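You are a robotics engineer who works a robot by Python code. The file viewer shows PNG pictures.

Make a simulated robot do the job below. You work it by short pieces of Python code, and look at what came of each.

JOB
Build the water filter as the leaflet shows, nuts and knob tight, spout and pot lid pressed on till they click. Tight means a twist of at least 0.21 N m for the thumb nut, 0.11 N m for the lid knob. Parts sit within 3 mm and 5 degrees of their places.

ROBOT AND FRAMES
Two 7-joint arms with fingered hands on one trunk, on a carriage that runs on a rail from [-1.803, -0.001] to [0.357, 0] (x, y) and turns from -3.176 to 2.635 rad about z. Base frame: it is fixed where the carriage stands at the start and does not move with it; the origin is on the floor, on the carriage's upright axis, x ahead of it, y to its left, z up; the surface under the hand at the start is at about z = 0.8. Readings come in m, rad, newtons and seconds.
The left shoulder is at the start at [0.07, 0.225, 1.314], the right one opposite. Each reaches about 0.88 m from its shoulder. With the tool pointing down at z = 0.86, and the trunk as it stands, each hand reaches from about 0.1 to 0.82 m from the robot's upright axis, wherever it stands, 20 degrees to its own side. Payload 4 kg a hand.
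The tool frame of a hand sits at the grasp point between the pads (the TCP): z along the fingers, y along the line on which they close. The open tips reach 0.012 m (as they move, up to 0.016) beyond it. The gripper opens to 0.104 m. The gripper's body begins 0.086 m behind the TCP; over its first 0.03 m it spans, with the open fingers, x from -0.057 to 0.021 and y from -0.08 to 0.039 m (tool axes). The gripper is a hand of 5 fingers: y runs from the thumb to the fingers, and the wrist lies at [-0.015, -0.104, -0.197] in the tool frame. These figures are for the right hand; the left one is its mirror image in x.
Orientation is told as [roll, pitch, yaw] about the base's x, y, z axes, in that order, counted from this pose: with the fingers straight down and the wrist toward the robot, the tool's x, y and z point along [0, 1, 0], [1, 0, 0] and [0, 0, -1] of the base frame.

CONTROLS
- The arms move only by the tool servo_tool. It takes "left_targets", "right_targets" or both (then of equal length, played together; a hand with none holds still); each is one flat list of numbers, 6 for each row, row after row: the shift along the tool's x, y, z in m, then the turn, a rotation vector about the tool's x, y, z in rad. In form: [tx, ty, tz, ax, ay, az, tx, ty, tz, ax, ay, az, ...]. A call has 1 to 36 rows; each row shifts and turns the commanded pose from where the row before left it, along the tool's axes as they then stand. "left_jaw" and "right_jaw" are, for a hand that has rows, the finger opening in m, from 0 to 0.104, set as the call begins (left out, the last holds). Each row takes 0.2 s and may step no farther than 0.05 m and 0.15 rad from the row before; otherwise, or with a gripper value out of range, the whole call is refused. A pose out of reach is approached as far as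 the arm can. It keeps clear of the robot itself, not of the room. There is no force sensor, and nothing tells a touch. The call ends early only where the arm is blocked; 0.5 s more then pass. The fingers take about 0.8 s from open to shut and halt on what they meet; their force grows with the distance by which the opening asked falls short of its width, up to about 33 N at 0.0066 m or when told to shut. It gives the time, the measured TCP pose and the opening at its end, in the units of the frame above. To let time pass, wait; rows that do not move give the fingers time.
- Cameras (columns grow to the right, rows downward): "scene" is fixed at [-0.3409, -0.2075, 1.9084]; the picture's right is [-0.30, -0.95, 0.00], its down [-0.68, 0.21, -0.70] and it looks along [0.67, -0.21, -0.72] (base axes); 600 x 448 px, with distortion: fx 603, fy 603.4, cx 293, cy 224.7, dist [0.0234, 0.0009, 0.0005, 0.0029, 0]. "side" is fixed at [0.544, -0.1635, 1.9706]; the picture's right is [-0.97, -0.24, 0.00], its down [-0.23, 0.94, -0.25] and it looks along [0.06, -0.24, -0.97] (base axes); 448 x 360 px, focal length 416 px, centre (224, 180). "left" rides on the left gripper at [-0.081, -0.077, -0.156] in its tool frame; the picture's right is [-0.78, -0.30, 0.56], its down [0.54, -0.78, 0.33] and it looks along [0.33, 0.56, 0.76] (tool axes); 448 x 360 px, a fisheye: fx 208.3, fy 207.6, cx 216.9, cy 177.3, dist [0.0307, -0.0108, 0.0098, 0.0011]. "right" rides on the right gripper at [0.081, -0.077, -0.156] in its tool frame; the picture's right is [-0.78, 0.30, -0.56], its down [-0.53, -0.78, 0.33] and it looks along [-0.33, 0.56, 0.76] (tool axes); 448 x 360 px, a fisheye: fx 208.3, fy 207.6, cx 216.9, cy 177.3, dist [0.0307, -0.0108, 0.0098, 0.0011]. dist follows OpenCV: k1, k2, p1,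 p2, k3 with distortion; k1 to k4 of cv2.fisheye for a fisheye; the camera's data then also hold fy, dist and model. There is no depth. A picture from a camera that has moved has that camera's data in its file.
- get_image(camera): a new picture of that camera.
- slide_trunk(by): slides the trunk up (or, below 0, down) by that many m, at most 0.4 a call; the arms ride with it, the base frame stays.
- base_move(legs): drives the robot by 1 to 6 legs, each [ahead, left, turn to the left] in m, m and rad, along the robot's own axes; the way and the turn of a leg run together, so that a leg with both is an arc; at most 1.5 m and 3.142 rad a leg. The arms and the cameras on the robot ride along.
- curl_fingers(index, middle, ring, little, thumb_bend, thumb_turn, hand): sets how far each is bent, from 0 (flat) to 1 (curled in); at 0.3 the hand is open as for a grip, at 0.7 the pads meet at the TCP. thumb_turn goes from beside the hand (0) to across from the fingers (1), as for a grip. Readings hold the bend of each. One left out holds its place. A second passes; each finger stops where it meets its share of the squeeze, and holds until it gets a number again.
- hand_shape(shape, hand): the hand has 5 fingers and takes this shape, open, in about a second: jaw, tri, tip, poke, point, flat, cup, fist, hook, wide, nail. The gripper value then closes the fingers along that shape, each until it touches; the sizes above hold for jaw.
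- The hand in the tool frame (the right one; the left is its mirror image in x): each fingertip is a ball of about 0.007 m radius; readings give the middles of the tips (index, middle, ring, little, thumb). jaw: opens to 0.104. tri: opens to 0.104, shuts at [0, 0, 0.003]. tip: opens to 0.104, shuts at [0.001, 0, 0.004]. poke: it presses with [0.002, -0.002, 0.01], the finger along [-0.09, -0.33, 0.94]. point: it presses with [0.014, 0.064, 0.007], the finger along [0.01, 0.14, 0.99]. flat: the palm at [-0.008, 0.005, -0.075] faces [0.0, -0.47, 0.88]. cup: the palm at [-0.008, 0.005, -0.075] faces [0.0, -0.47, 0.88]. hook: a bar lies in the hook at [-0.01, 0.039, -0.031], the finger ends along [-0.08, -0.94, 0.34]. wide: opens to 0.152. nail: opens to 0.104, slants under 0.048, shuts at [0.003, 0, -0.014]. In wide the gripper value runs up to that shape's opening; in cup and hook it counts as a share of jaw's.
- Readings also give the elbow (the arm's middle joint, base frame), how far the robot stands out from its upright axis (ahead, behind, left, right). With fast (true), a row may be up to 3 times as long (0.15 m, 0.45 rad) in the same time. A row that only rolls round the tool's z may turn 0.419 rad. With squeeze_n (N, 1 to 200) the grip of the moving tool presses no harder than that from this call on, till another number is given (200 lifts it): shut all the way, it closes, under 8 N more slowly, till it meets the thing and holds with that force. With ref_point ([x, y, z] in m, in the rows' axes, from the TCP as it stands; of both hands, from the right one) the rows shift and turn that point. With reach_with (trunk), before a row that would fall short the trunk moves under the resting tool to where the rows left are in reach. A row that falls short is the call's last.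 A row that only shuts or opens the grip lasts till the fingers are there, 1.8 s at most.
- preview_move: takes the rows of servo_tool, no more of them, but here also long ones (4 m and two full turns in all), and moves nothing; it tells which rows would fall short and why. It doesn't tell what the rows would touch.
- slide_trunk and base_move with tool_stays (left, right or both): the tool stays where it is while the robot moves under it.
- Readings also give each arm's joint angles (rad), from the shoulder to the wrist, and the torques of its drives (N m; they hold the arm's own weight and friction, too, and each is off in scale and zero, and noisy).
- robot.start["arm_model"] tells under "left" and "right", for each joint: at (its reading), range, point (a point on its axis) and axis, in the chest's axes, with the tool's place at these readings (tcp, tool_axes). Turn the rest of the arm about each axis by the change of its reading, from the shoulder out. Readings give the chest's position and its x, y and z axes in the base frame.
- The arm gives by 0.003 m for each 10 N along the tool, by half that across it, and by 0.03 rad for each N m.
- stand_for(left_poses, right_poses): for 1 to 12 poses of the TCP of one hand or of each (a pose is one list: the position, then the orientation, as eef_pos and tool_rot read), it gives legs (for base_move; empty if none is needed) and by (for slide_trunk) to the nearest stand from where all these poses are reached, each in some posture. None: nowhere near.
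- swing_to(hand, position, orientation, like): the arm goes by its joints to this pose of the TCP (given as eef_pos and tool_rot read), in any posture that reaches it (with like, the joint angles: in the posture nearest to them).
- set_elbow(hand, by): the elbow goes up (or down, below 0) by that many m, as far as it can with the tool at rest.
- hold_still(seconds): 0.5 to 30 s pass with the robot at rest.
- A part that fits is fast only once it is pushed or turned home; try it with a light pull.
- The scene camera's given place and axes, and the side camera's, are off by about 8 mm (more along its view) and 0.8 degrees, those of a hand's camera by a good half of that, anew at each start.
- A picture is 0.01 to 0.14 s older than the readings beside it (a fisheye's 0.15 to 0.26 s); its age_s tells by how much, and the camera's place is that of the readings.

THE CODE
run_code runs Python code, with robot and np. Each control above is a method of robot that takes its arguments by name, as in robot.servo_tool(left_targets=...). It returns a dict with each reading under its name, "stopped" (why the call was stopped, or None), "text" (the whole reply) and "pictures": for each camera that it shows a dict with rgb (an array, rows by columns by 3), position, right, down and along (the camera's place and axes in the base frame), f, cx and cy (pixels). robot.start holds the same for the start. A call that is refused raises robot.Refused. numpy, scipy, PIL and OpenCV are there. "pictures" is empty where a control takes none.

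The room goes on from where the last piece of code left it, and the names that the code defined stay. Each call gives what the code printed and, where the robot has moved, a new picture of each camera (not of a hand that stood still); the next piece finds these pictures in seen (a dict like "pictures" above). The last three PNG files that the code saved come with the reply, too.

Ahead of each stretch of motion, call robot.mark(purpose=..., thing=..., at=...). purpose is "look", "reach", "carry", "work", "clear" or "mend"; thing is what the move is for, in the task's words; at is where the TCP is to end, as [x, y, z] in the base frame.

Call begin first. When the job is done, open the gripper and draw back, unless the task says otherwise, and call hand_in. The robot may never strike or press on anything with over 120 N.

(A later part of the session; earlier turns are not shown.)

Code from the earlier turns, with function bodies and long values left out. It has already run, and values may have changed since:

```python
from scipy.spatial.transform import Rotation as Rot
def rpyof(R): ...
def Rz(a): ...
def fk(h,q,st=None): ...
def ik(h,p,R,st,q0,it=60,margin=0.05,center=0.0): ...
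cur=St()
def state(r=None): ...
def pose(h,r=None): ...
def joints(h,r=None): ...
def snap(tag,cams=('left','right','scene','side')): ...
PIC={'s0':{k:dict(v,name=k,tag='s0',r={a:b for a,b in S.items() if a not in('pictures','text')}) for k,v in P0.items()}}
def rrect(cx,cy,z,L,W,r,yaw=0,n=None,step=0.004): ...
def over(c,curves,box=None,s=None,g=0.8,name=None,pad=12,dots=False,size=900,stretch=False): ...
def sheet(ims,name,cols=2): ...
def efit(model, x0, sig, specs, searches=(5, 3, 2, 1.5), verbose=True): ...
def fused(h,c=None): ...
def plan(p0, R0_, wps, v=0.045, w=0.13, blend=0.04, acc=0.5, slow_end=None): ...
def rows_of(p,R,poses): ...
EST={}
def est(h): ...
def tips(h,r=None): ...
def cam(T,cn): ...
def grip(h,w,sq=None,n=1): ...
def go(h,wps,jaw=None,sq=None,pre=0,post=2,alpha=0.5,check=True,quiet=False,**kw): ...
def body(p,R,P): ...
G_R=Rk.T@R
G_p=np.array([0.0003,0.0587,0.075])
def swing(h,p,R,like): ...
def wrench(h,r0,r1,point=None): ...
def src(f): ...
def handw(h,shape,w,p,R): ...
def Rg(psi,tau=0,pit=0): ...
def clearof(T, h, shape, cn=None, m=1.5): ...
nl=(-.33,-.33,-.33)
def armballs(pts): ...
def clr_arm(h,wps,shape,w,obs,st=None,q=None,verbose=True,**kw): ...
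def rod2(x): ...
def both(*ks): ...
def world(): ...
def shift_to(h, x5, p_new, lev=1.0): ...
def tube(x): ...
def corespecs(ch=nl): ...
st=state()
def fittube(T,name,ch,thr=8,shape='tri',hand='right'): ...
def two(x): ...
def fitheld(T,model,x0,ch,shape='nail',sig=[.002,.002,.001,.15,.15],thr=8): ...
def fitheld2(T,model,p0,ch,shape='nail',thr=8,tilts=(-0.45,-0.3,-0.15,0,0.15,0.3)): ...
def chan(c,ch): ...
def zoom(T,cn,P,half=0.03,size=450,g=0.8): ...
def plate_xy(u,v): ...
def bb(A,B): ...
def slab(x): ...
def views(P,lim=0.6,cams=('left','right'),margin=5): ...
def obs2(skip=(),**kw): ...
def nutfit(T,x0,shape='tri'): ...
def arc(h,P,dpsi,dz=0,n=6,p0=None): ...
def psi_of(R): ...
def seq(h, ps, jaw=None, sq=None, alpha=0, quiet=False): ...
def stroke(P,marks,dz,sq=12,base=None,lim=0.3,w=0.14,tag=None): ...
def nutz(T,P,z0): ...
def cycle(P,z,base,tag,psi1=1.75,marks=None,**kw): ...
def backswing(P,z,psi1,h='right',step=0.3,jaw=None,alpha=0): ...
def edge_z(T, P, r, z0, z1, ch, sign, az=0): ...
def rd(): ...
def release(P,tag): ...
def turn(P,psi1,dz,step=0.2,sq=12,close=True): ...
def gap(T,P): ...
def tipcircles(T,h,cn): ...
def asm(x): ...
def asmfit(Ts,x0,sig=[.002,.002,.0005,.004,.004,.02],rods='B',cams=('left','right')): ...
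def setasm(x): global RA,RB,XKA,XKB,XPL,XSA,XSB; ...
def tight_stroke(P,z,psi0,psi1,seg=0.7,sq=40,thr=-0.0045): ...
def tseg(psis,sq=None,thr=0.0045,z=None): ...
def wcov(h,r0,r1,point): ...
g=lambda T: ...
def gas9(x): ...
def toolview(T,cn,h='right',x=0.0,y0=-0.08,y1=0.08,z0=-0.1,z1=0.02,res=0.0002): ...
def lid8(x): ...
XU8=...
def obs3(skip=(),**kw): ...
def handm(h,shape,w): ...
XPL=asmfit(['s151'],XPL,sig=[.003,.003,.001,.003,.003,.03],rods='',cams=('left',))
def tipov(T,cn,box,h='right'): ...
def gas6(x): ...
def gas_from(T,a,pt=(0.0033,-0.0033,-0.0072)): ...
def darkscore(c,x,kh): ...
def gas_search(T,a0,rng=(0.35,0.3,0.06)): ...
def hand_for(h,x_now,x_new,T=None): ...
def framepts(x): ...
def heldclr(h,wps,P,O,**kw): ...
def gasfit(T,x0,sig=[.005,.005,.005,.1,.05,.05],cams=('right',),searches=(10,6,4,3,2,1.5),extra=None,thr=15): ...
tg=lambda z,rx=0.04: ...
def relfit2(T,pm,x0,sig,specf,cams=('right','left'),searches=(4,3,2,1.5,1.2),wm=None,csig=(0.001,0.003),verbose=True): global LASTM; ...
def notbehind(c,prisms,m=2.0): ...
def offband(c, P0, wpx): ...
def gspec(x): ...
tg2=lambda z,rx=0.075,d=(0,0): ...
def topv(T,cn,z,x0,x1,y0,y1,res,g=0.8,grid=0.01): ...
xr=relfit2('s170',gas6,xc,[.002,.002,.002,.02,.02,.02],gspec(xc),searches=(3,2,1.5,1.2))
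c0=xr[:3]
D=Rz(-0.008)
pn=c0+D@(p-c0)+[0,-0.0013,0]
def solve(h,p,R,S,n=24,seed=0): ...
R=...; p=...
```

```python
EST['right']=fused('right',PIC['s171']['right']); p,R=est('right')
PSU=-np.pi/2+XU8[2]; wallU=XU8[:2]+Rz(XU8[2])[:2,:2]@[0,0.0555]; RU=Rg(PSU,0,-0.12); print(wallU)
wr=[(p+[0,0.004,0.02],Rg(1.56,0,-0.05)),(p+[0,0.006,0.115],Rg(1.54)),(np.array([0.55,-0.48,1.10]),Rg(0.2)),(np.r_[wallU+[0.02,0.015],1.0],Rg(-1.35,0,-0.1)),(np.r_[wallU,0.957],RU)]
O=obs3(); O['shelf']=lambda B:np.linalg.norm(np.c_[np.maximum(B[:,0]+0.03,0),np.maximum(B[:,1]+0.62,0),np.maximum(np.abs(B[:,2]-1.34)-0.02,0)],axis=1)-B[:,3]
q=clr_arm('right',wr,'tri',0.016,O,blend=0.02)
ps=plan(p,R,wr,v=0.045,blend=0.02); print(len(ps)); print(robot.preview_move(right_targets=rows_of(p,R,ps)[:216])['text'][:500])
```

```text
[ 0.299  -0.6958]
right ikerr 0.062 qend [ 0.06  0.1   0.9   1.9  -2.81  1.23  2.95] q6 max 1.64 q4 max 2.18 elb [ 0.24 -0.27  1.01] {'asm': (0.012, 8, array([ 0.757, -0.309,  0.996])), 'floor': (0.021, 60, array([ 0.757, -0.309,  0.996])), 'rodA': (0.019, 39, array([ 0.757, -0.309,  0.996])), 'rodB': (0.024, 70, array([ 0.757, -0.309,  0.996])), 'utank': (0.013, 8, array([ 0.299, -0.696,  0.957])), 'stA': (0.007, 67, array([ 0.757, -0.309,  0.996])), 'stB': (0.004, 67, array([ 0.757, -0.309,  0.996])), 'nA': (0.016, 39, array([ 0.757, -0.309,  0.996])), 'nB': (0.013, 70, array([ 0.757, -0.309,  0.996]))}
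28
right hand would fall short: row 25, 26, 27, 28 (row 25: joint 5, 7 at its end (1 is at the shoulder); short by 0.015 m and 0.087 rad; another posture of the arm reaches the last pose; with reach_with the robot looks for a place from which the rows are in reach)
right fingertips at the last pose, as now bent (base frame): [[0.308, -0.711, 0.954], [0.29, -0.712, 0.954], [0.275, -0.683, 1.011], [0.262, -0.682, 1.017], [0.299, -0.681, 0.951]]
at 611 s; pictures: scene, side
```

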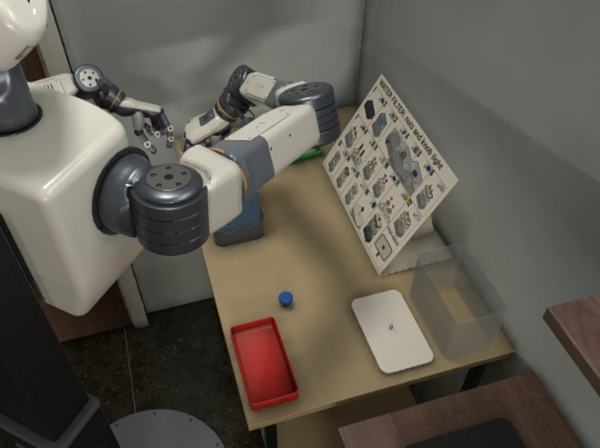

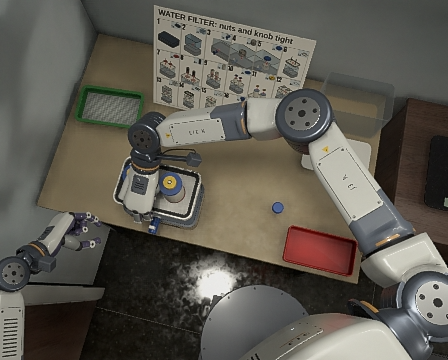

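```python
S=state()
def jpath(h,q0,q1,shape,w,O,S,n=40,show=8):
    out={k:(9,None) for k in O}
    for i,t in enumerate(np.linspace(0,1,n+1)):
        q=q0+(q1-q0)*t; p_,R_,pts,axs=fk(h,q,S); B=np.vstack([handw(h,shape,w,p_,R_),armballs(pts)])
        if i%(n//show)==0: print('   t %.2f'%t,np.round(p_,3),'z',np.round(R_[:,2],2),'elb',np.round(pts[3],2))
        for k,f in O.items():
            c=f(B)
            if c.min()<out[k][0]: out[k]=(round(float(c.min()),3),int(c.argmin()),round(t,2))
    print({k:v for k,v in out.items() if v[0]<0.05})
pUp=p+[0,0.006,0.115]
q0=clr_arm('right',wr[:2],'tri',0.016,O,blend=0.02)
pH=np.r_[wallU,0.99]
for seed in ([0.9,0.9,-2.0,1.8,-0.1,-1.1,2.3],[0.6,0.8,-1.2,1.8,0.1,-1.1,1.7],[0.4,0.5,-0.5,1.8,0.1,-1.1,1.0]):
    q1,e,er,pts=ik('right',pH,RU,S,np.array(seed)); print(np.round(q1,2),e,er,np.round(pts[3],2))
    jpath('right',q0,q1,'tri',0.016,O,S)
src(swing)
```

```text
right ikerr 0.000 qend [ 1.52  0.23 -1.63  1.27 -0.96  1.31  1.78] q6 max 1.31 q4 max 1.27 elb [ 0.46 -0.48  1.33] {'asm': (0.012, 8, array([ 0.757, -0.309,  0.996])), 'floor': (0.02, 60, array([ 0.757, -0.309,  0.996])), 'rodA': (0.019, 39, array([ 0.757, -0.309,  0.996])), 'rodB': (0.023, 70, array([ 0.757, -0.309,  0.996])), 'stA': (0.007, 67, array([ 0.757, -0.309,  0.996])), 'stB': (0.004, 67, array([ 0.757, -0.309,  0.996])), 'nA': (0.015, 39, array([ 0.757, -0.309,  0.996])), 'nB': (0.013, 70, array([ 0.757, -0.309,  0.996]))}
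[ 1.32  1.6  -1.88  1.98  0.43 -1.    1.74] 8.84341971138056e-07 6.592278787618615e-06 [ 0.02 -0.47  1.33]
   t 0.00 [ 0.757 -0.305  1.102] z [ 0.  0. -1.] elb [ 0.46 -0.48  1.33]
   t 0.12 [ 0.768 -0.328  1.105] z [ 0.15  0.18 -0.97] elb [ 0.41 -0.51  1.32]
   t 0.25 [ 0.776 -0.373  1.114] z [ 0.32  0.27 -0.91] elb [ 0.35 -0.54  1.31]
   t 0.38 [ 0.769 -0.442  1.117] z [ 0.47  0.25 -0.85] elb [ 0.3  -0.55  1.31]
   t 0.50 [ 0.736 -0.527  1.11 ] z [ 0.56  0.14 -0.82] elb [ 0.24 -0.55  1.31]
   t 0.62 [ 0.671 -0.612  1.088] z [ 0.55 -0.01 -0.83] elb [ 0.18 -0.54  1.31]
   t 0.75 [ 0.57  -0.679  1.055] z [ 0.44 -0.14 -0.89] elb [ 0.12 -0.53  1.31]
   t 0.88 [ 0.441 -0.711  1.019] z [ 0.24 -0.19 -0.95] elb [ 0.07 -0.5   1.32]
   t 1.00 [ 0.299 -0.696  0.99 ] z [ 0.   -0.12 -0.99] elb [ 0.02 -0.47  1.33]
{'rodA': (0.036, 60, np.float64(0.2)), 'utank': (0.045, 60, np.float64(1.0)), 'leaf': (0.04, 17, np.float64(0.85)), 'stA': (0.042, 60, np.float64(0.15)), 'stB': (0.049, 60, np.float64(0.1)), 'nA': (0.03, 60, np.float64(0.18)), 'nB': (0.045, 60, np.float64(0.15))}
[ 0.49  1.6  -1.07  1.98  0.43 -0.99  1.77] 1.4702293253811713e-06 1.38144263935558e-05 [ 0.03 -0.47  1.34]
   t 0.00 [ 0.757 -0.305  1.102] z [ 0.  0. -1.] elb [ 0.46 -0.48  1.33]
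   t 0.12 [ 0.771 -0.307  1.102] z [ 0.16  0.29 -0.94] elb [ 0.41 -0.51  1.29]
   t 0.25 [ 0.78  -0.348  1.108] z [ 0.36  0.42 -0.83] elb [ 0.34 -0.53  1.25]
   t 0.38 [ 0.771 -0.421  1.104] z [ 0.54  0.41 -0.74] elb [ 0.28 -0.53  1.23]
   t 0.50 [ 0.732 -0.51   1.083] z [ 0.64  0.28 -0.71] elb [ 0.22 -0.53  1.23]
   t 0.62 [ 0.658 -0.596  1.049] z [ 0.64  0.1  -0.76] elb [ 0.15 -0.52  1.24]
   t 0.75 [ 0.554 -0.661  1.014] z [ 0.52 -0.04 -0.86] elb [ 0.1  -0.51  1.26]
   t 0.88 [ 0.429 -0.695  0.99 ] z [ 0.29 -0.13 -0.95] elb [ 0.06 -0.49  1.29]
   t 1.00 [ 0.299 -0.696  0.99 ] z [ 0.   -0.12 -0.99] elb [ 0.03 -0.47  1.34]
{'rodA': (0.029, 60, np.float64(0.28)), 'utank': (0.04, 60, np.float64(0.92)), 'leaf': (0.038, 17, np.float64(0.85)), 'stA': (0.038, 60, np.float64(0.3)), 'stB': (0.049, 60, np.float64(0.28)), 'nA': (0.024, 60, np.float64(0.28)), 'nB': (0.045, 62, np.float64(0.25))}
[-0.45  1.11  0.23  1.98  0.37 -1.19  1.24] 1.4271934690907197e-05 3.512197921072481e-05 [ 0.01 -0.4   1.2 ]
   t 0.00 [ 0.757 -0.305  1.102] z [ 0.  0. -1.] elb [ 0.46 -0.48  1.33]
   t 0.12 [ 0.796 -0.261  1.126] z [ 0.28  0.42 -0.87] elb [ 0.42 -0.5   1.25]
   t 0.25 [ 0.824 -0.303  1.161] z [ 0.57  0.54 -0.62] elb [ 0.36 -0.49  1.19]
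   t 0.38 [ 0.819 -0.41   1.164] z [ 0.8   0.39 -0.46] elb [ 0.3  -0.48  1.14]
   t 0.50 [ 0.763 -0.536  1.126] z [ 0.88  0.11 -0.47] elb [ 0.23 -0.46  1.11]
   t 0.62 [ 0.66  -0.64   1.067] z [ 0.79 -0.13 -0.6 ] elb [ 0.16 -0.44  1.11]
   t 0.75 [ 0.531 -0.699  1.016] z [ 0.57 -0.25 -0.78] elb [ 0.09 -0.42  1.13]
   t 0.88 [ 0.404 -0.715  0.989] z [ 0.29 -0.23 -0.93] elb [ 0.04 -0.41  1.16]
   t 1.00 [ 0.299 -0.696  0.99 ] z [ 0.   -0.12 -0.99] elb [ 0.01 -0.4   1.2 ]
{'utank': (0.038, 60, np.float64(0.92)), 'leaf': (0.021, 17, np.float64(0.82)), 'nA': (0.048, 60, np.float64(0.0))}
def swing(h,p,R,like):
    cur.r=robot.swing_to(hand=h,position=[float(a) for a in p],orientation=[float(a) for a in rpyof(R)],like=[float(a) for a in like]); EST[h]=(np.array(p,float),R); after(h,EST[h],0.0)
at 611 s; pictures: none, as the robot has not moved
```

```python
q1,e,er,pts=ik('right',pH,RU,S,np.array([0.9,0.9,-2.0,1.8,-0.1,-1.1,2.3]))
Rq=lambda t:fk('right',q0+(q1-q0)*t,S)[1]
wr=[(p+[0,0.004,0.02],Rg(1.56,0,-0.05)),(p+[0,0.006,0.118],Rg(1.54)),(np.array([0.725,-0.38,1.115]),Rq(0.25)),(np.array([0.63,-0.49,1.095]),Rq(0.5)),(np.array([0.48,-0.61,1.05]),Rq(0.75)),(np.r_[wallU+[0.02,0.008],0.995],Rq(0.97)),(np.r_[wallU,0.957],RU)]
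q=clr_arm('right',wr,'tri',0.03,O,blend=0.025)
ps=plan(p,R,wr,v=0.045,blend=0.025); print(len(ps)); print(robot.preview_move(right_targets=rows_of(p,R,ps)[:216])['text'][:500])
print([np.round(rpyof(w_[1]),2).tolist() for w_ in wr])
```

```text
right ikerr 0.000 qend [ 0.26  1.54 -0.89  1.92  0.35 -0.97  1.81] q6 max 1.30 q4 max 2.13 elb [ 0.03 -0.47  1.32] {'asm': (0.016, 17, array([ 0.757, -0.309,  0.996])), 'floor': (0.02, 60, array([ 0.757, -0.309,  0.996])), 'rodA': (0.019, 39, array([ 0.757, -0.309,  0.996])), 'rodB': (0.023, 70, array([ 0.757, -0.309,  0.996])), 'utank': (0.014, 8, array([ 0.299, -0.696,  0.957])), 'stA': (0.006, 67, array([ 0.757, -0.309,  0.996])), 'stB': (0.003, 67, array([ 0.757, -0.309,  0.996])), 'nA': (0.015, 39, array([ 0.757, -0.309,  0.996])), 'nB': (0.013, 69, array([ 0.757, -0.309,  0.996]))}
30
every row is in reach
right fingertips at the last pose, as now bent (base frame): [[0.308, -0.711, 0.954], [0.29, -0.712, 0.954], [0.275, -0.683, 1.011], [0.262, -0.682, 1.017], [0.299, -0.681, 0.951]]
[[-0.0, -0.05, 1.56], [0.0, 0.0, 1.54], [-0.09, -0.42, 0.93], [0.1, -0.61, 0.07], [0.23, -0.43, -0.83], [0.05, -0.15, -1.47], [0.0, -0.12, -1.56]]
at 616 s; pictures: scene, side
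```

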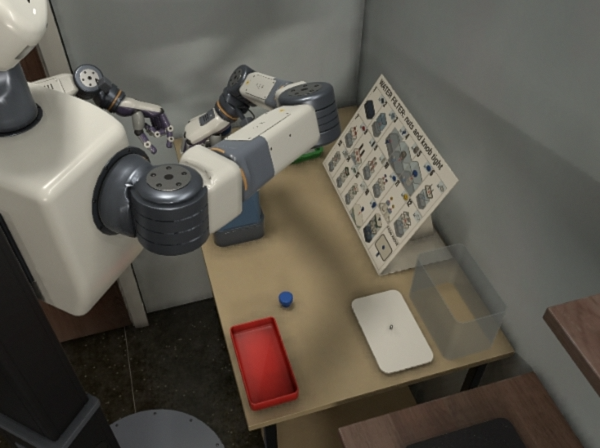

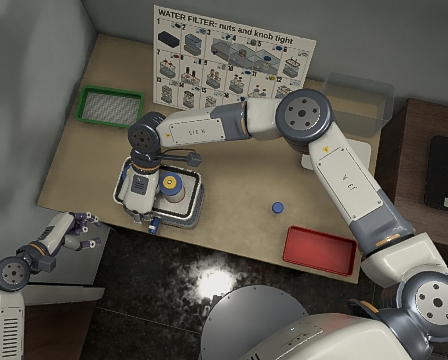

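```python
robot.mark(purpose='reach', thing='upper tank', at=[float(wallU[0]),float(wallU[1]),0.9126])
go('right',wr,jaw=0.026,v=0.045,blend=0.022,acc=0.25,post=3)
snap('s172')
c=cam('s172','right'); kh=clearof('s172','right','tri',m=6)
xu=efit(slab,XU8,[.004,.004,.03,.0005,.0005,.001,.002,.0005],[(c,'o','sil',nl,4,kh),(c,'o','sil','bn',3,kh)],searches=(4,3,2,1.5,1.2))
M=slab(xu); print(tips('right')[[0,1,4]])
sheet([over(c,[M['o'][0],M['o'][1]],size=900,pad=20,stretch=True),over(cam('s172','left'),[asm(XPL)['wo'][0][::4]],size=900,pad=30)],'a.png')
```

```text
right 35 rows; at [ 0.2989 -0.6974  0.9572] err mm [-0.1 -1.6  0.2] rot [ 3. -1. -2.] w 0.0236 q [0.85, 1.546, -1.501, 1.916, 0.36, -0.949, 1.831] elb [0.0391, -0.4741, 1.3264] tq [6.07, 7.97, 6.95, 0.88, -0.66, -0.17, 0.18]
x [ 0.2998 -0.751   0.0135  0.19    0.1129  0.017   0.934   0.8025] 
sd [0.0002 0.0003 0.0031 0.0005 0.0005 0.0007 0.0006 0.0005] 
 [('s172', 'right', 'o', 48, 0.27), ('s172', 'right', 'o', 79, 0.08)]
[[ 0.3084 -0.7178  0.9562]
 [ 0.2902 -0.7179  0.9566]
 [ 0.2974 -0.6778  0.9524]]
at 625 s; pictures: scene, right, side, a.png
```

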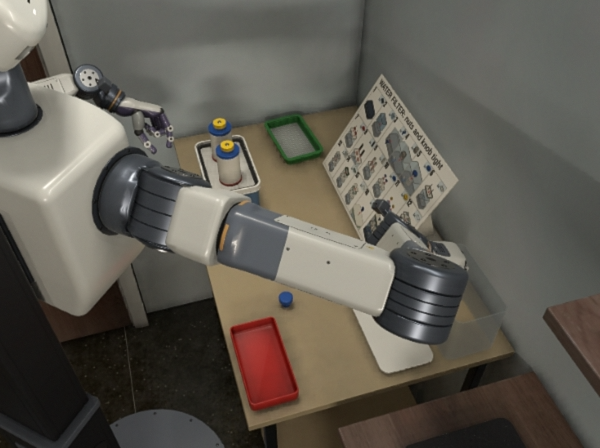

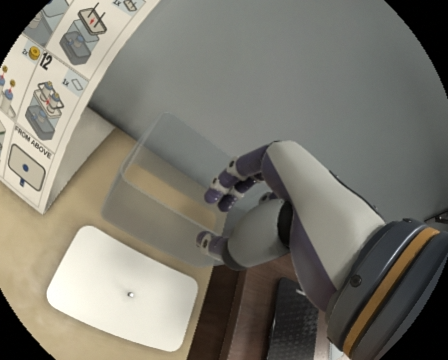

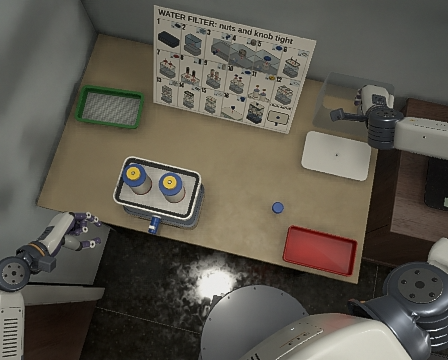

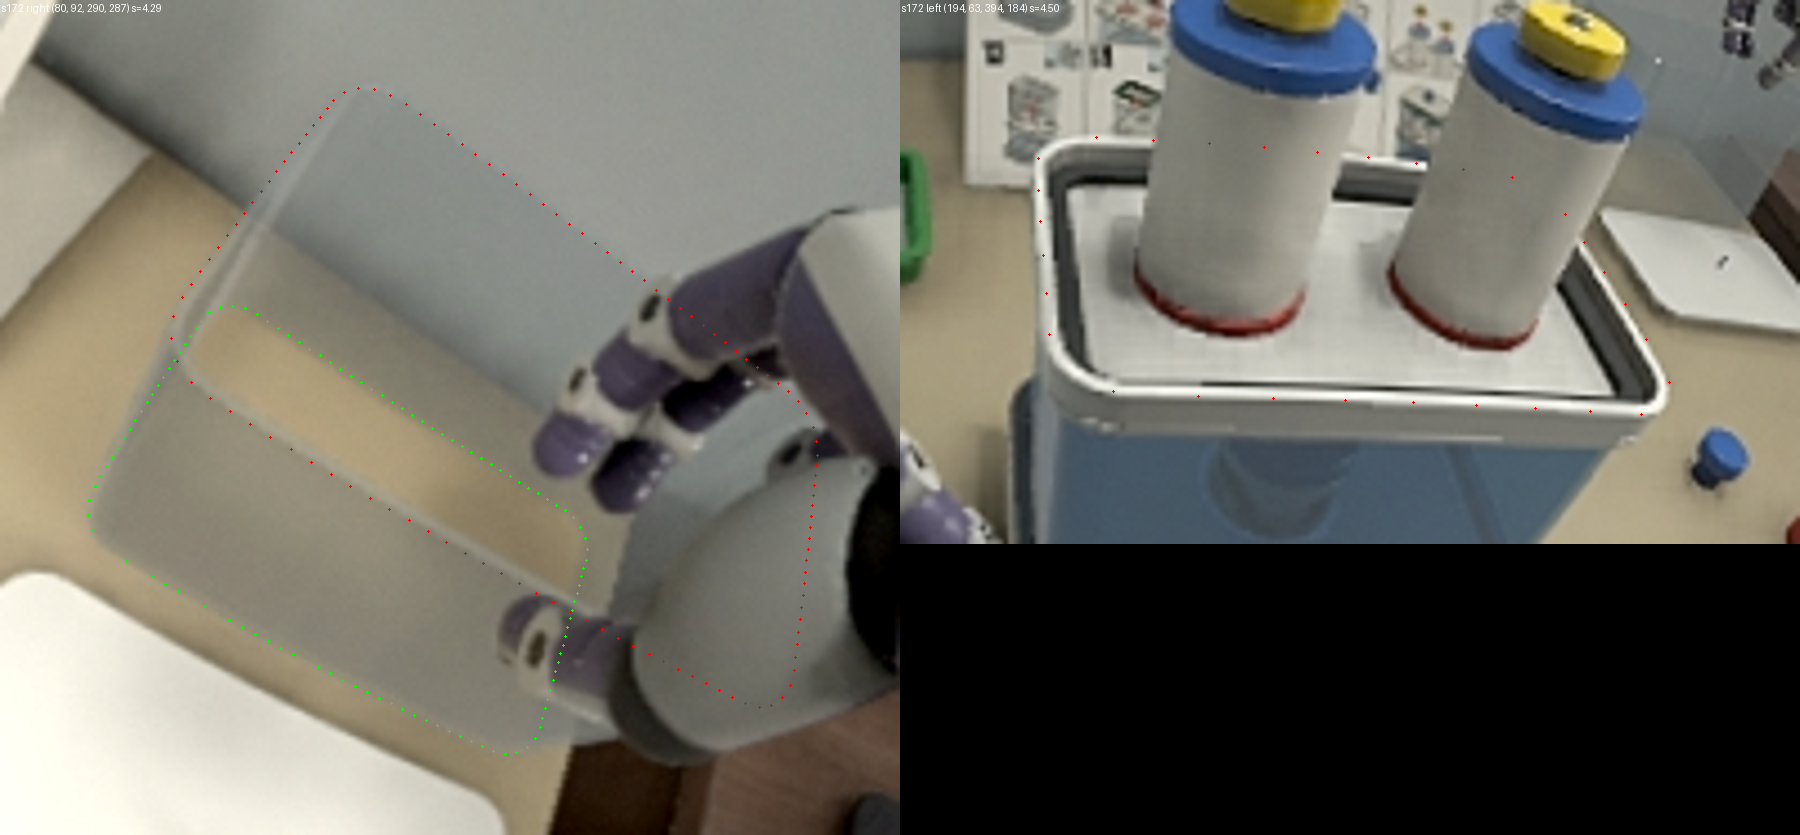

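```python
XU8=0.5*(xu+XU8); UD=dict(L=0.189,W=0.114,r=0.0165,H=0.133,t=0.003)
def tank6(x):
    # origin: centre of the bottom
    R=Rot.from_rotvec(x[3:6]).as_matrix(); L,W,r,H,t=[UD[k] for k in 'LWrHt']; f=lambda z,k:body(x[:3],R,rrect(0,0,z,L-2*k,W-2*k,r-k))
    return {'o':(f(H,0),f(0,0)),'i':(f(H,t),f(0,t)),'b':(f(0.0005,0),f(0,0)),'bi':(f(0.0005,t),f(0,t))}
def tankpts(x):
    a,b=tank6(x)['o']; return np.vstack([(a*t+b*(1-t))[::4] for t in (0,0.25,0.5,0.75,1)])
p,R=est('right'); pG=np.r_[0.299,-0.696,0.9126]; RU=Rg(PSU,0,-0.12)
k=-0.2
wr=[(pG,RU),(pG+[0,0,0.07],Rg(PSU,0,k)),(np.array([0.37,-0.58,1.07]),Rg(-1.25,0,k)),(np.array([0.48,-0.53,1.16]),Rg(-0.1,0,k)),(np.array([0.60,-0.49,1.205]),Rg(0.9,0,k)),(np.array([0.755,-0.42,1.205]),Rg(1.565,0,k)),(np.array([0.755,-0.42,1.085]),Rg(1.565,0,k))]
O=obs3(skip=('utank',)); O['shelf']=lambda B:np.linalg.norm(np.c_[np.maximum(B[:,0]+0.03,0),np.maximum(B[:,1]+0.62,0),np.maximum(np.abs(B[:,2]-1.34)-0.02,0)],axis=1)-B[:,3]
q=clr_arm('right',wr,'tri',0.003,O,blend=0.025)
ps=plan(p,R,wr,v=0.06,w=0.17,blend=0.025); print(len(ps)); print(robot.preview_move(right_targets=rows_of(p,R,ps)[:216])['text'][:500])
loc=(tankpts(np.r_[XU8[:2],0.8015,0,0,XU8[2]])-pG)@Rg(PSU,0,k)
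for n,f in O.items():
    c_=[f(np.c_[p_+loc@R_.T,np.zeros(len(loc))]).min() for p_,R_ in plan(*wr[1],wr[2:-1],v=0.01,w=0.04,blend=0.025)]
    if min(c_)<0.04: print(n,round(min(c_),3),np.argmin(c_),len(c_))
```

```text
right ikerr 0.000 qend [ 1.26  0.15 -1.04  0.73  1.85 -1.81 -1.7 ] q6 max 1.89 q4 max 2.45 elb [ 0.47 -0.46  1.25] {'stA': (0.037, 17, array([ 0.755, -0.42 ,  1.085])), 'stB': (0.038, 8, array([ 0.755, -0.42 ,  1.085])), 'nA': (0.038, 17, array([ 0.755, -0.42 ,  1.085])), 'nB': (0.039, 7, array([ 0.755, -0.42 ,  1.085]))}
25
every row is in reach
right fingertips at the last pose, as now bent (base frame): [[0.746, -0.399, 1.085], [0.764, -0.399, 1.085], [0.78, -0.437, 1.138], [0.792, -0.44, 1.144], [0.756, -0.438, 1.078]]
rodA 0.026 79 88
rodB 0.026 76 88
leaf 0.021 10 88
nA 0.026 78 88
nB 0.026 75 88
at 625 s; pictures: scene, side
```

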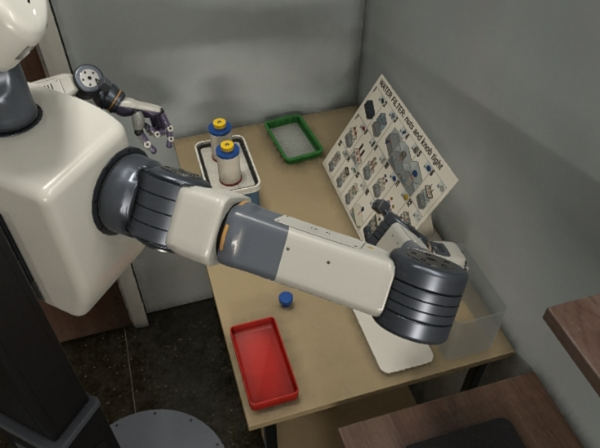

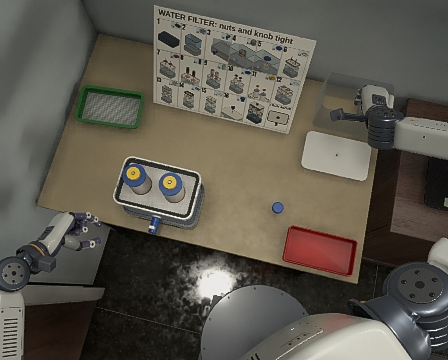

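```python
r0=rd()
go('right',[(pG,RU)],v=0.015,post=1,alpha=0.3,slow_end=0.34); print(wrench('right',r0,cur.r))
grip('right',0.0,sq=40,n=2); r1=rd()
robot.mark(purpose='carry', thing='upper tank', at=[0.755,-0.42,1.081])
go('right',[(pG+[0,0.003,0.045],Rg(PSU,0,-0.17))],v=0.01,post=4,alpha=0.3)
snap('s173'); print(cur.r['right_fingertips'],cur.r['right_gripper_width'],wrench('right',r1,cur.r))
x0=np.r_[XU8[0],XU8[1]+0.003,0.8465,0,0,XU8[2]]; M=tank6(x0)
sheet([over(cam('s173',cn),[M['o'][0],M['o'][1]],size=900,pad=25,stretch=True) for cn in ('right','scene','left','side')],'a.png')
```

```text
right 6 rows; at [ 0.2988 -0.6952  0.9113] err mm [-0.2  0.8 -1.3] rot [ 2. -2. -2.] w 0.0236 q [0.782, 1.466, -1.534, 1.829, 0.255, -0.915, 1.941] elb [0.0538, -0.4855, 1.3038] tq [5.88, 9.08, 6.63, 1.42, -0.68, -0.32, 0.27]
[-1.63  2.54  2.5  -0.2  -0.2   0.  ]
right grip w 0.0 tips [[0.009, 0.0065, 0.0043], [-0.0085, 0.0066, 0.0035], [-0.025, -0.0065, -0.0613], [-0.0352, -0.0075, -0.0669], [0.0002, -0.0053, 0.0022]] bend [0.7, 0.7, 1.0, 1.0, 0.72, 1.0] pos [0.2987, -0.6948, 0.9114] None
right 10 rows; at [ 0.2991 -0.6929  0.9569] err mm [ 0.1  0.1 -0.7] rot [ 4. -3.  5.] w 0.0 q [0.806, 1.548, -1.491, 1.948, 0.258, -0.977, 1.909] elb [0.0382, -0.4722, 1.3235] tq [6.86, 9.77, 7.87, 0.94, -0.94, -0.32, 0.22]
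[[0.0084, 0.0057, 0.0041], [-0.0094, 0.0068, 0.0046], [-0.0245, -0.0049, -0.0653], [-0.037, -0.0056, -0.0709], [0.0007, -0.0039, 0.0017]] 0.0 [ 0.35 -0.88  0.47 -0.05  0.09 -0.01]
at 630 s; pictures: scene, right, side, a.png
```

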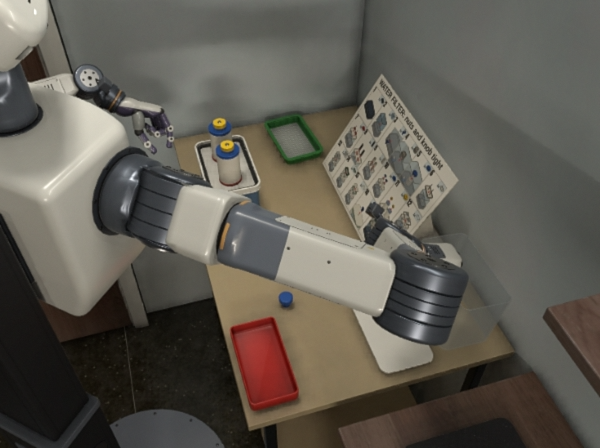

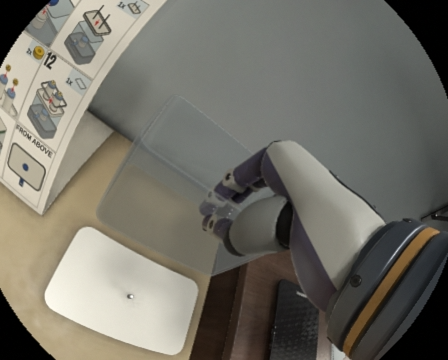

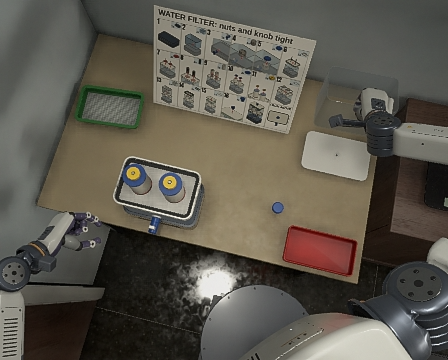

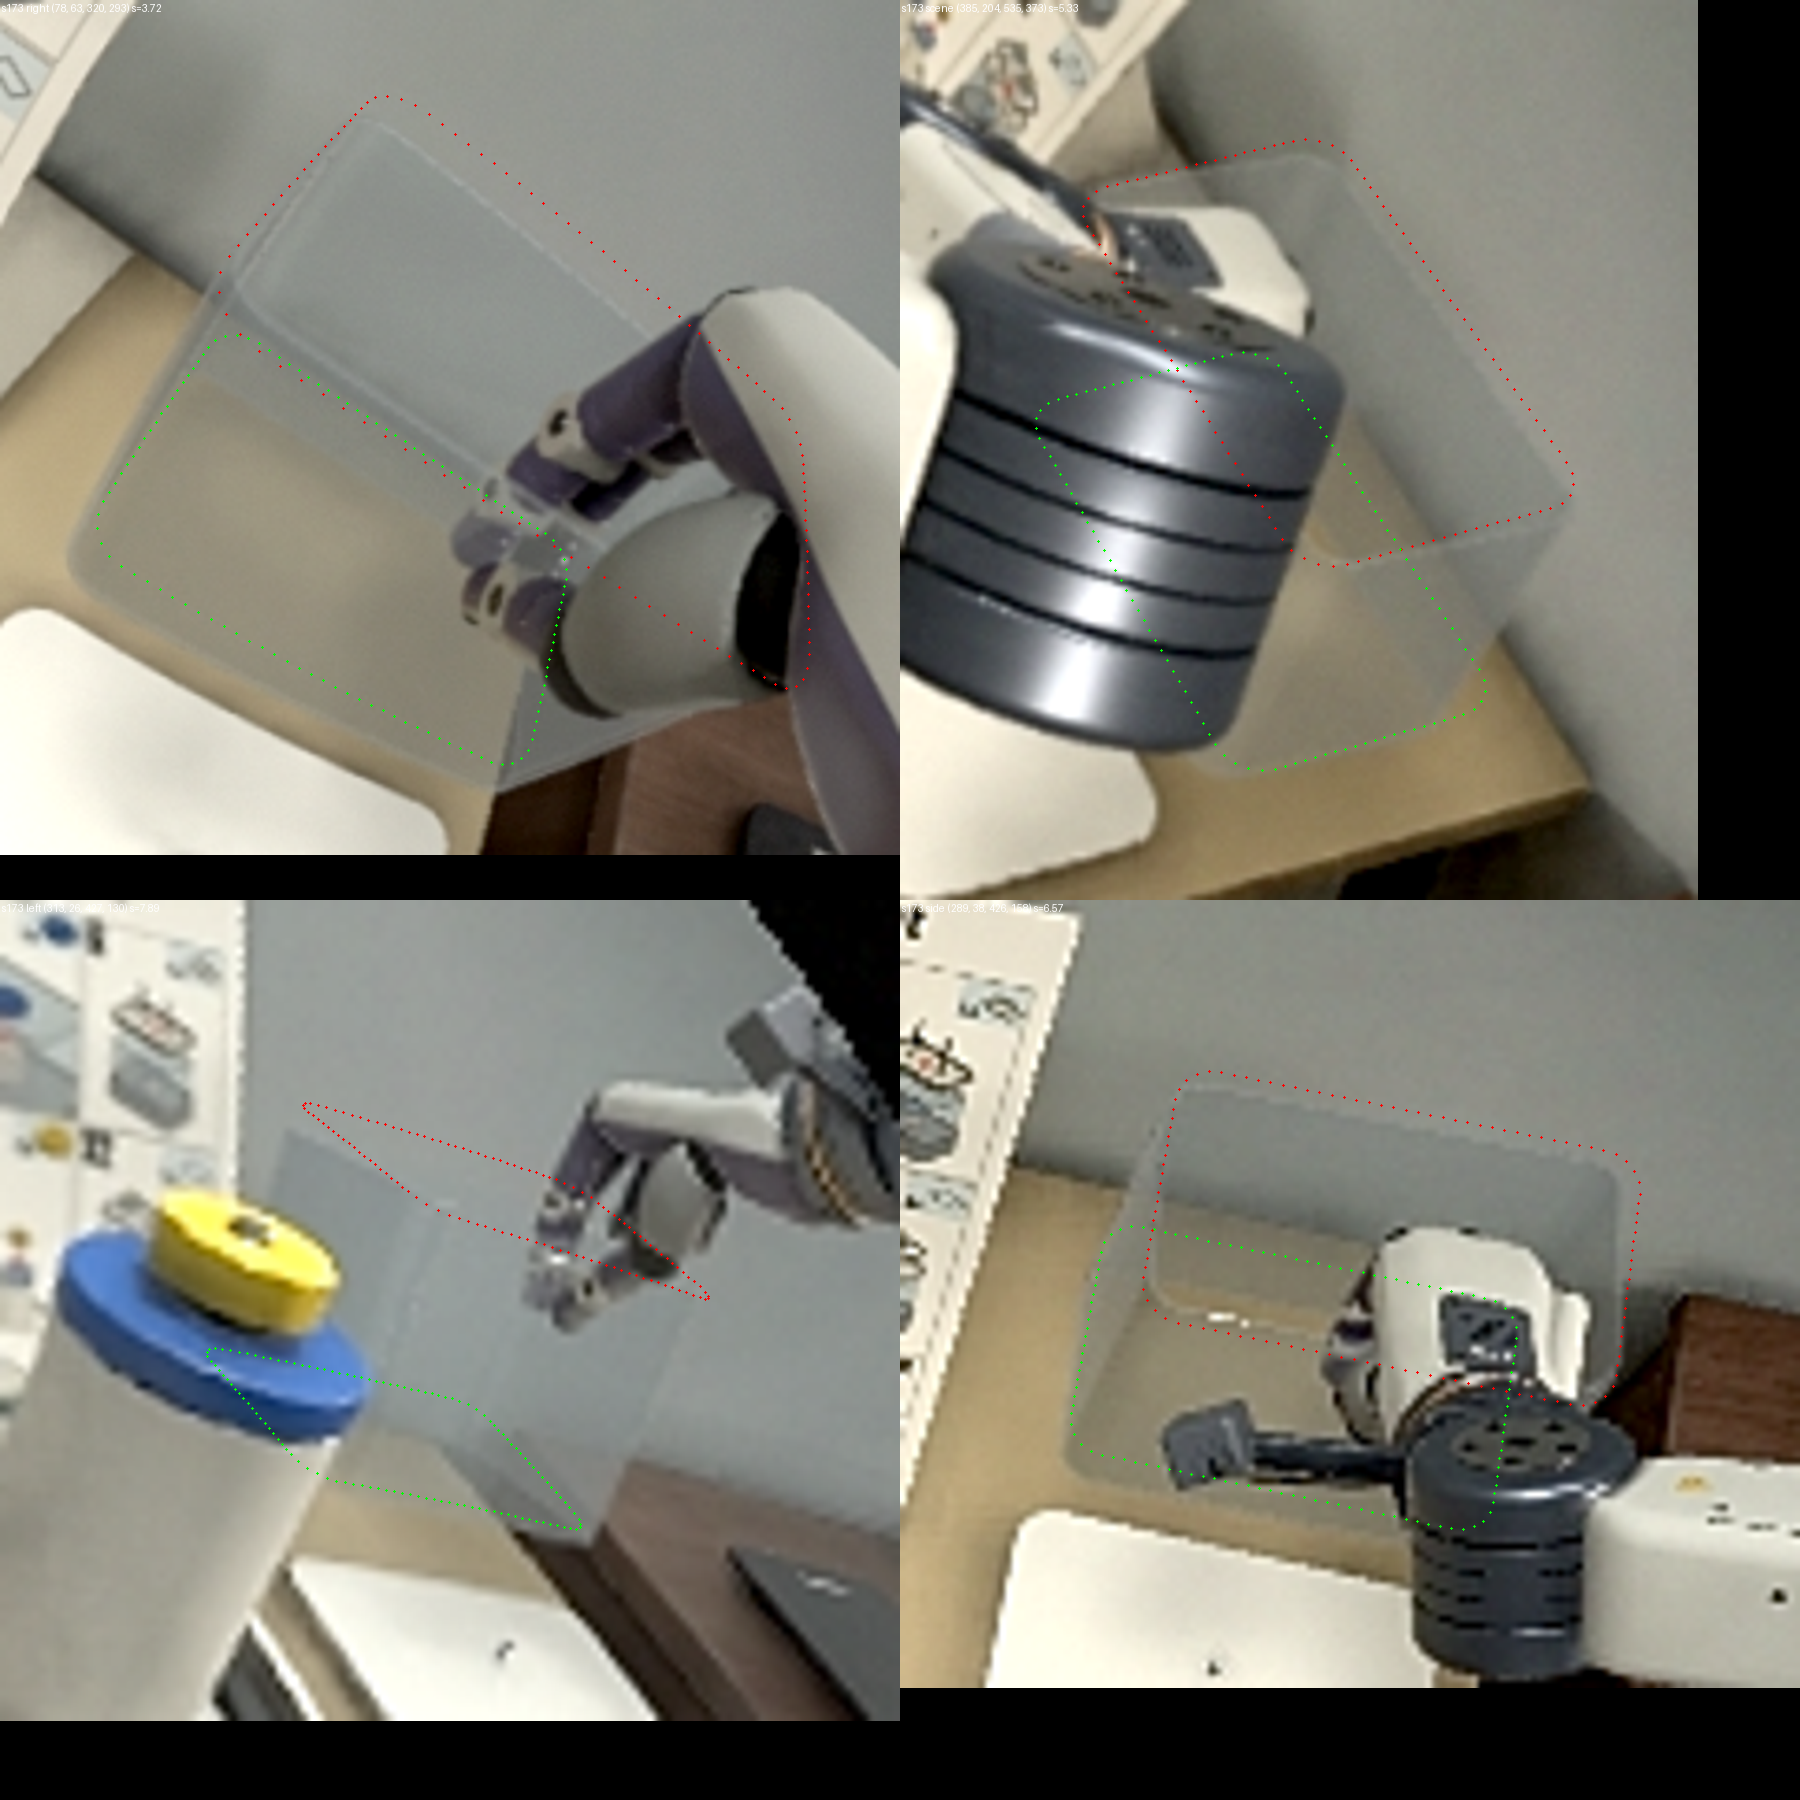

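```python
def armkeep(T,cn,m=6):
    c=cam(T,cn); r=c['r']; S_=state(r); Bs=[]
    for h in ('right','left'):
        p_,R_,pts,axs=fk(h,joints(h,r),S_); B=handw(h,r[h+'_shape'],r[h+'_gripper_width'],*pose(h,r))
        if cn==h: Bs.append(B[:-5])
        else: A=armballs(pts); A[:,3]+=0.01; Bs+=[B,A]
    B=np.vstack(Bs)
    def k(P,q):
        d=P-c['position']; L=np.linalg.norm(d,axis=1); u=d/L[:,None]; e=B[:,:3]-c['position']; t=u@e.T
        dist=np.sqrt(np.maximum((e**2).sum(1)[None]-t**2,0))
        return ~((dist<B[:,3][None]+m*1e-3)&(t>0)).any(1)
    return k
def tankfit(T,x0,sig=[.004,.004,.004,.08,.05,.04],cams=('right','scene','side','left'),searches=(6,4,3,2,1.5,1.2),extra=None):
    sp=[]
    for cn in cams:
        c=cam(T,cn); kh=armkeep(T,cn,4)
        if extra: kh=both(kh,extra(c))
        sp+=[(c,'o','sil',nl,3,kh),(c,'o','sil','bn',3,kh)]
    return efit(tank6,x0,sig,sp,searches=searches)
def tank_from(T,a,pt=(0,0.001,0.003),d=0.1075):
    p,R=fused('right',PIC[T]['right']); Rk=Rot.from_rotvec(a).as_matrix(); s=np.sign((Rk.T@(p-p-R[:,1]))[1]); return np.r_[p+R@np.array(pt)-Rk@[0,s*0.0555,d],a]
xt=tankfit('s173',tank_from('s173',np.array([0.12,0,0.013])))
M=tank6(xt); print(M['o'][1][[3,39,63,99]])
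p,R=fused('right',PIC['s173']['right']); Rk=Rot.from_rotvec(xt[3:]).as_matrix(); print('tips in tank',np.round((tips('right')[[0,1,4]]-xt[:3])@Rk,4))
sheet([over(cam('s173',cn),[M['o'][0],M['o'][1]],size=900,pad=25,stretch=True) for cn in ('right','scene','left','side')],'a.png')
```

```text
x [ 0.3031 -0.7334  0.8385  0.1448 -0.0178  0.0303] 
sd [0.0002 0.0003 0.0003 0.005  0.0029 0.0026] 
 [('s173', 'right', 'o', 56, 0.24), ('s173', 'right', 'o', 73, 0.09), ('s173', 'scene', 'o', 27, 0.25), ('s173', 'scene', 'o', 26, 0.3), ('s173', 'side', 'o', 86, 0.48), ('s173', 'side', 'o', 53, 0.06), ('s173', 'left', 'o', 64, 0.4), ('s173', 'left', 'o', 75, 0.29)]
[[ 0.389  -0.6776  0.848 ]
 [ 0.2102 -0.6864  0.844 ]
 [ 0.2171 -0.7892  0.8291]
 [ 0.396  -0.7804  0.8331]]
tips in tank [[ 0.0081  0.0509  0.1091]
 [-0.0097  0.05    0.1093]
 [ 0.0006  0.0609  0.1086]]
at 630 s; pictures: a.png
```

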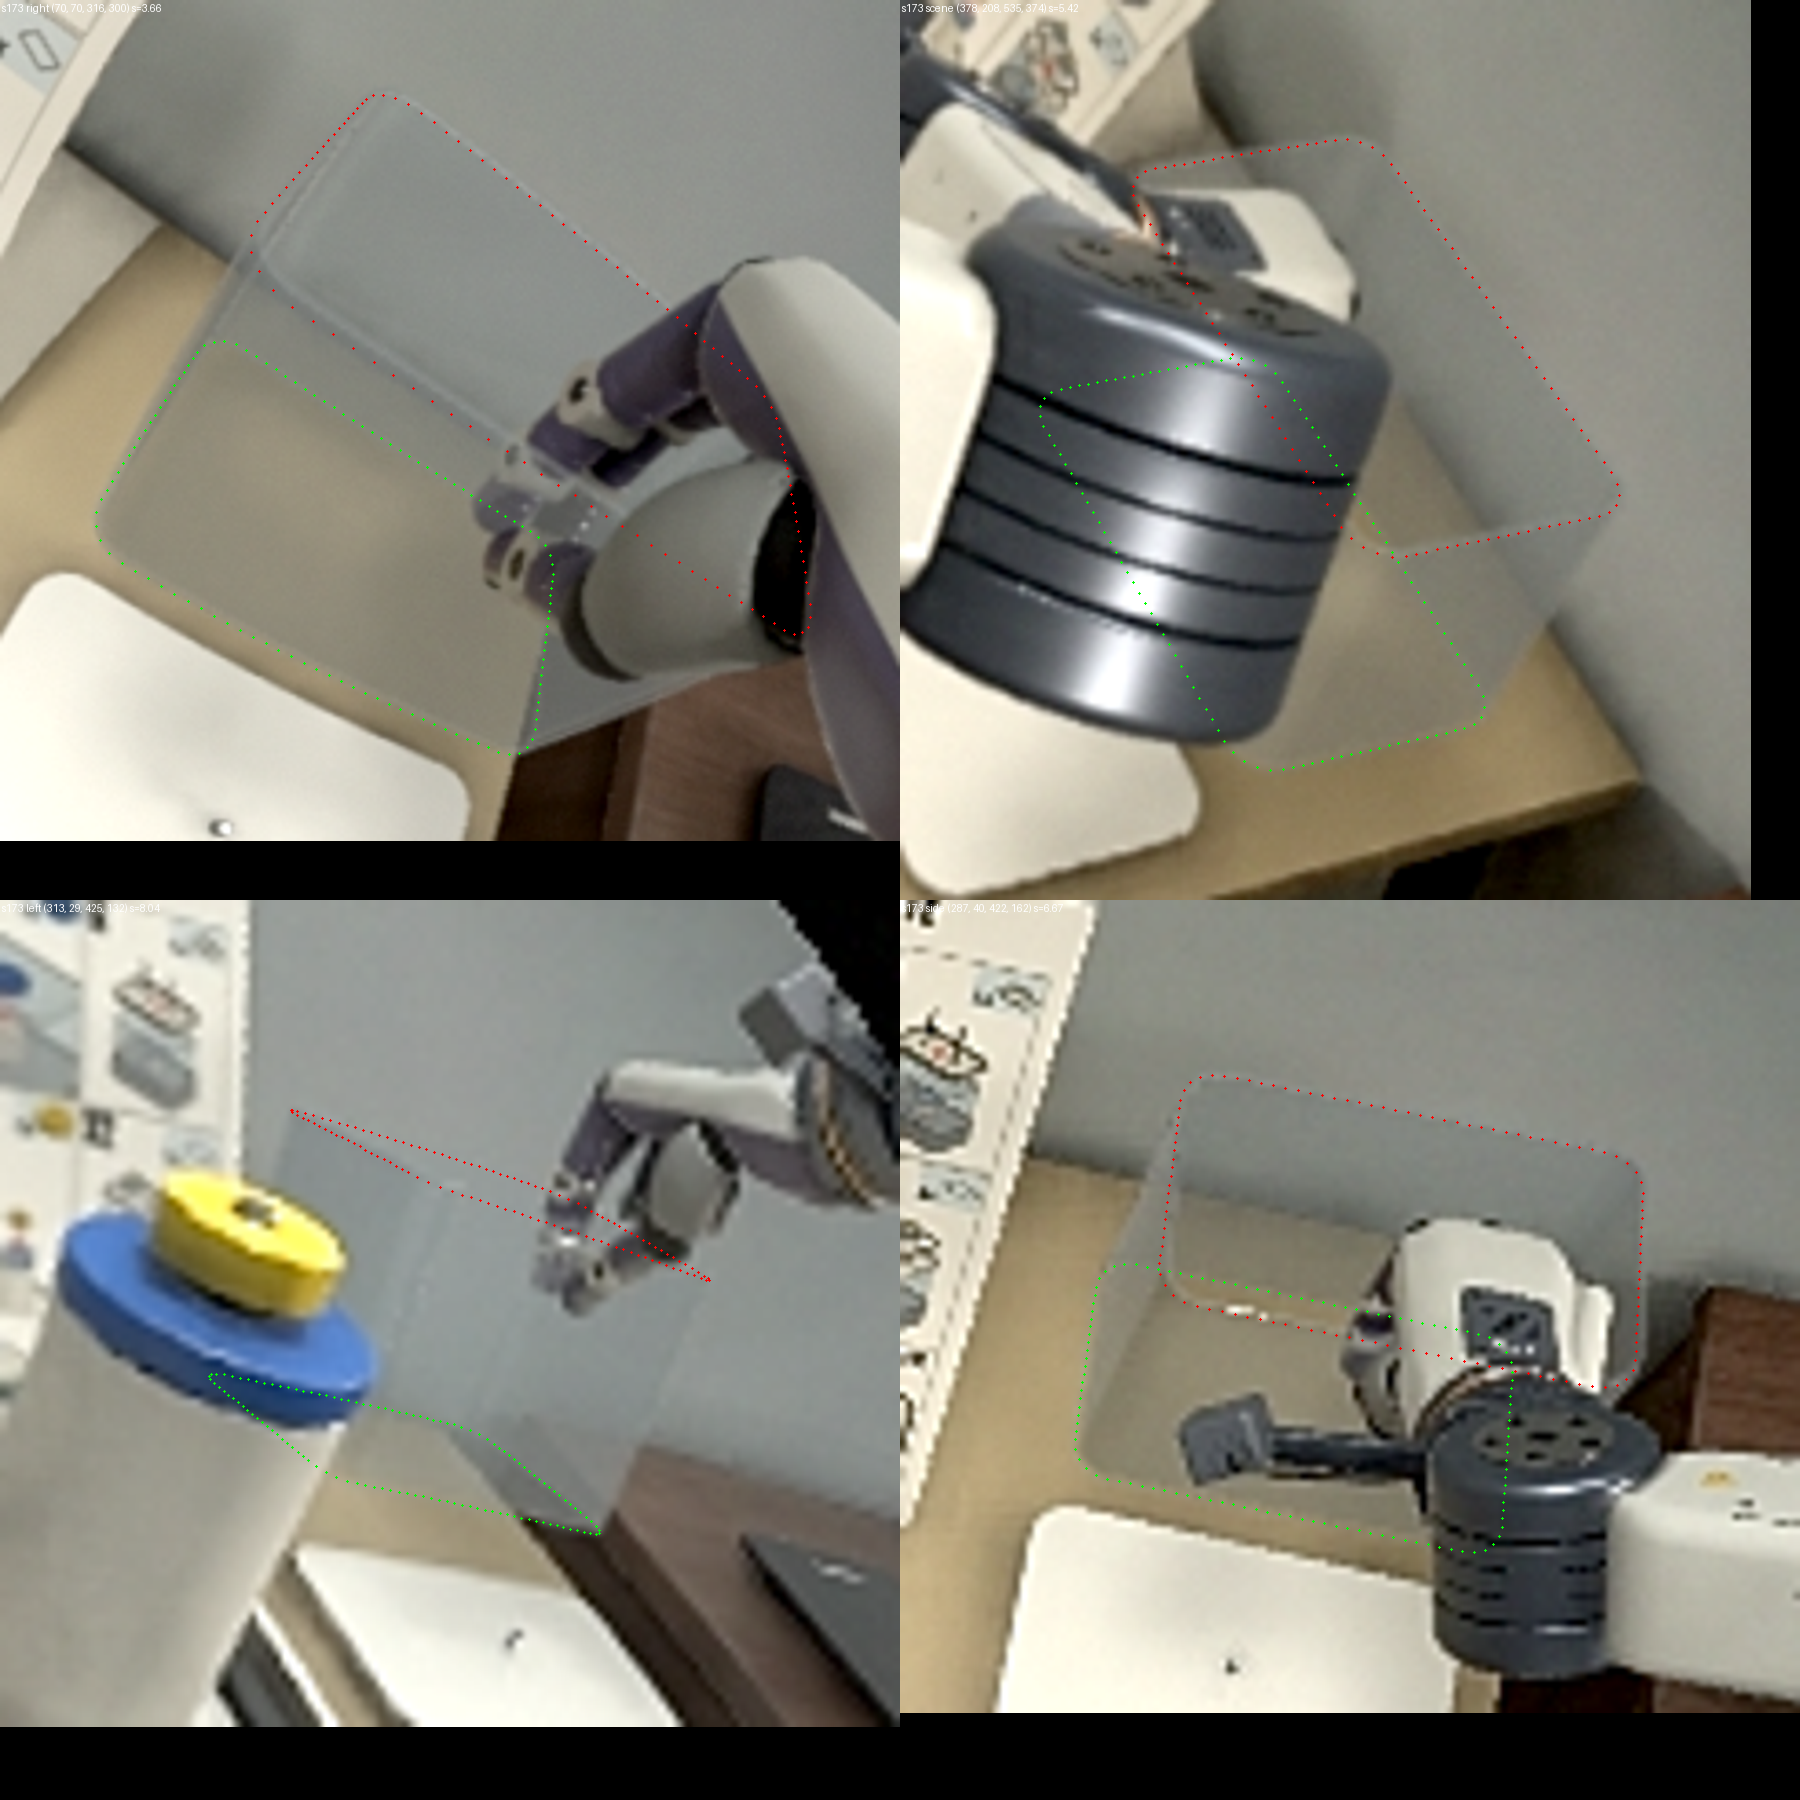

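```python
cur.r=robot.hold_still(seconds=2.0); snap('s174'); print(cur.r['right_fingertips'])
xt2=tankfit('s174',xt,searches=(5,3,2,1.5,1.2))
Rk=Rot.from_rotvec(xt2[3:]).as_matrix(); print('tips in tank',np.round((tips('right')[[0,1,4]]-xt2[:3])@Rk,4))
S=state()
for k in (-0.3,-0.45):
  for nm,p_,R_ in (('o2 hi',[0.755,-0.42,1.20],Rg(1.565,0,k)),('o2 lo',[0.755,-0.42,1.08],Rg(1.565,0,k))):
    for seed in ([1.53,0.21,-1.72,0.76,2.48,-1.62,-1.8],[1.26,0.15,-1.04,0.73,1.85,-1.81,-1.7]):
        q,e,er,pts=ik('right',np.array(p_),R_,S,np.array(seed)); print(k,nm,np.round(q,2),round(e+.2*er,4),np.round(pts[3],2))
```

```text
[[0.0084, 0.0057, 0.0041], [-0.0094, 0.0068, 0.0046], [-0.0245, -0.0049, -0.0653], [-0.037, -0.0056, -0.0709], [0.0007, -0.0039, 0.0017]]
x [ 0.3025 -0.7333  0.8383  0.1463 -0.0237  0.0428] 
sd [0.0003 0.0003 0.0003 0.0049 0.003  0.0028] 
 [('s174', 'right', 'o', 55, 0.27), ('s174', 'right', 'o', 71, 0.46), ('s174', 'scene', 'o', 32, 0.18), ('s174', 'scene', 'o', 28, 0.15), ('s174', 'side', 'o', 93, 0.47), ('s174', 'side', 'o', 55, 0.17), ('s174', 'left', 'o', 57, 0.7), ('s174', 'left', 'o', 68, 0.22)]
tips in tank [[ 0.0099  0.0509  0.1092]
 [-0.0079  0.0502  0.1094]
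 [ 0.0024  0.061   0.1087]]
-0.3 o2 hi [ 1.62  0.2  -1.65  0.7   2.58 -1.77 -1.73] 0.0002 [ 0.46 -0.48  1.36]
-0.3 o2 hi [ 1.4   0.14 -0.95  0.69  1.98 -1.95 -1.56] 0.0 [ 0.48 -0.46  1.3 ]
-0.3 o2 lo [ 1.44  0.15 -1.7   0.6   2.52 -1.69 -1.9 ] 0.0003 [ 0.47 -0.47  1.3 ]
-0.3 o2 lo [ 1.25  0.11 -1.02  0.6   1.89 -1.86 -1.78] 0.0001 [ 0.48 -0.45  1.25]
-0.45 o2 hi [ 1.57  0.15 -1.61  0.54  2.66 -1.88 -1.76] 0.0 [ 0.48 -0.47  1.34]
-0.45 o2 hi [ 1.45  0.13 -1.14  0.54  2.25 -1.96 -1.66] 0.0002 [ 0.48 -0.46  1.31]
-0.45 o2 lo [ 1.38  0.02 -1.67  0.26  2.59 -1.9  -2.  ] 0.0003 [ 0.5  -0.43  1.28]
-0.45 o2 lo [ 1.31  0.01 -1.08  0.26  2.02 -1.96 -1.95] 0.0003 [ 0.5  -0.43  1.26]
at 632 s; pictures: scene, side
```

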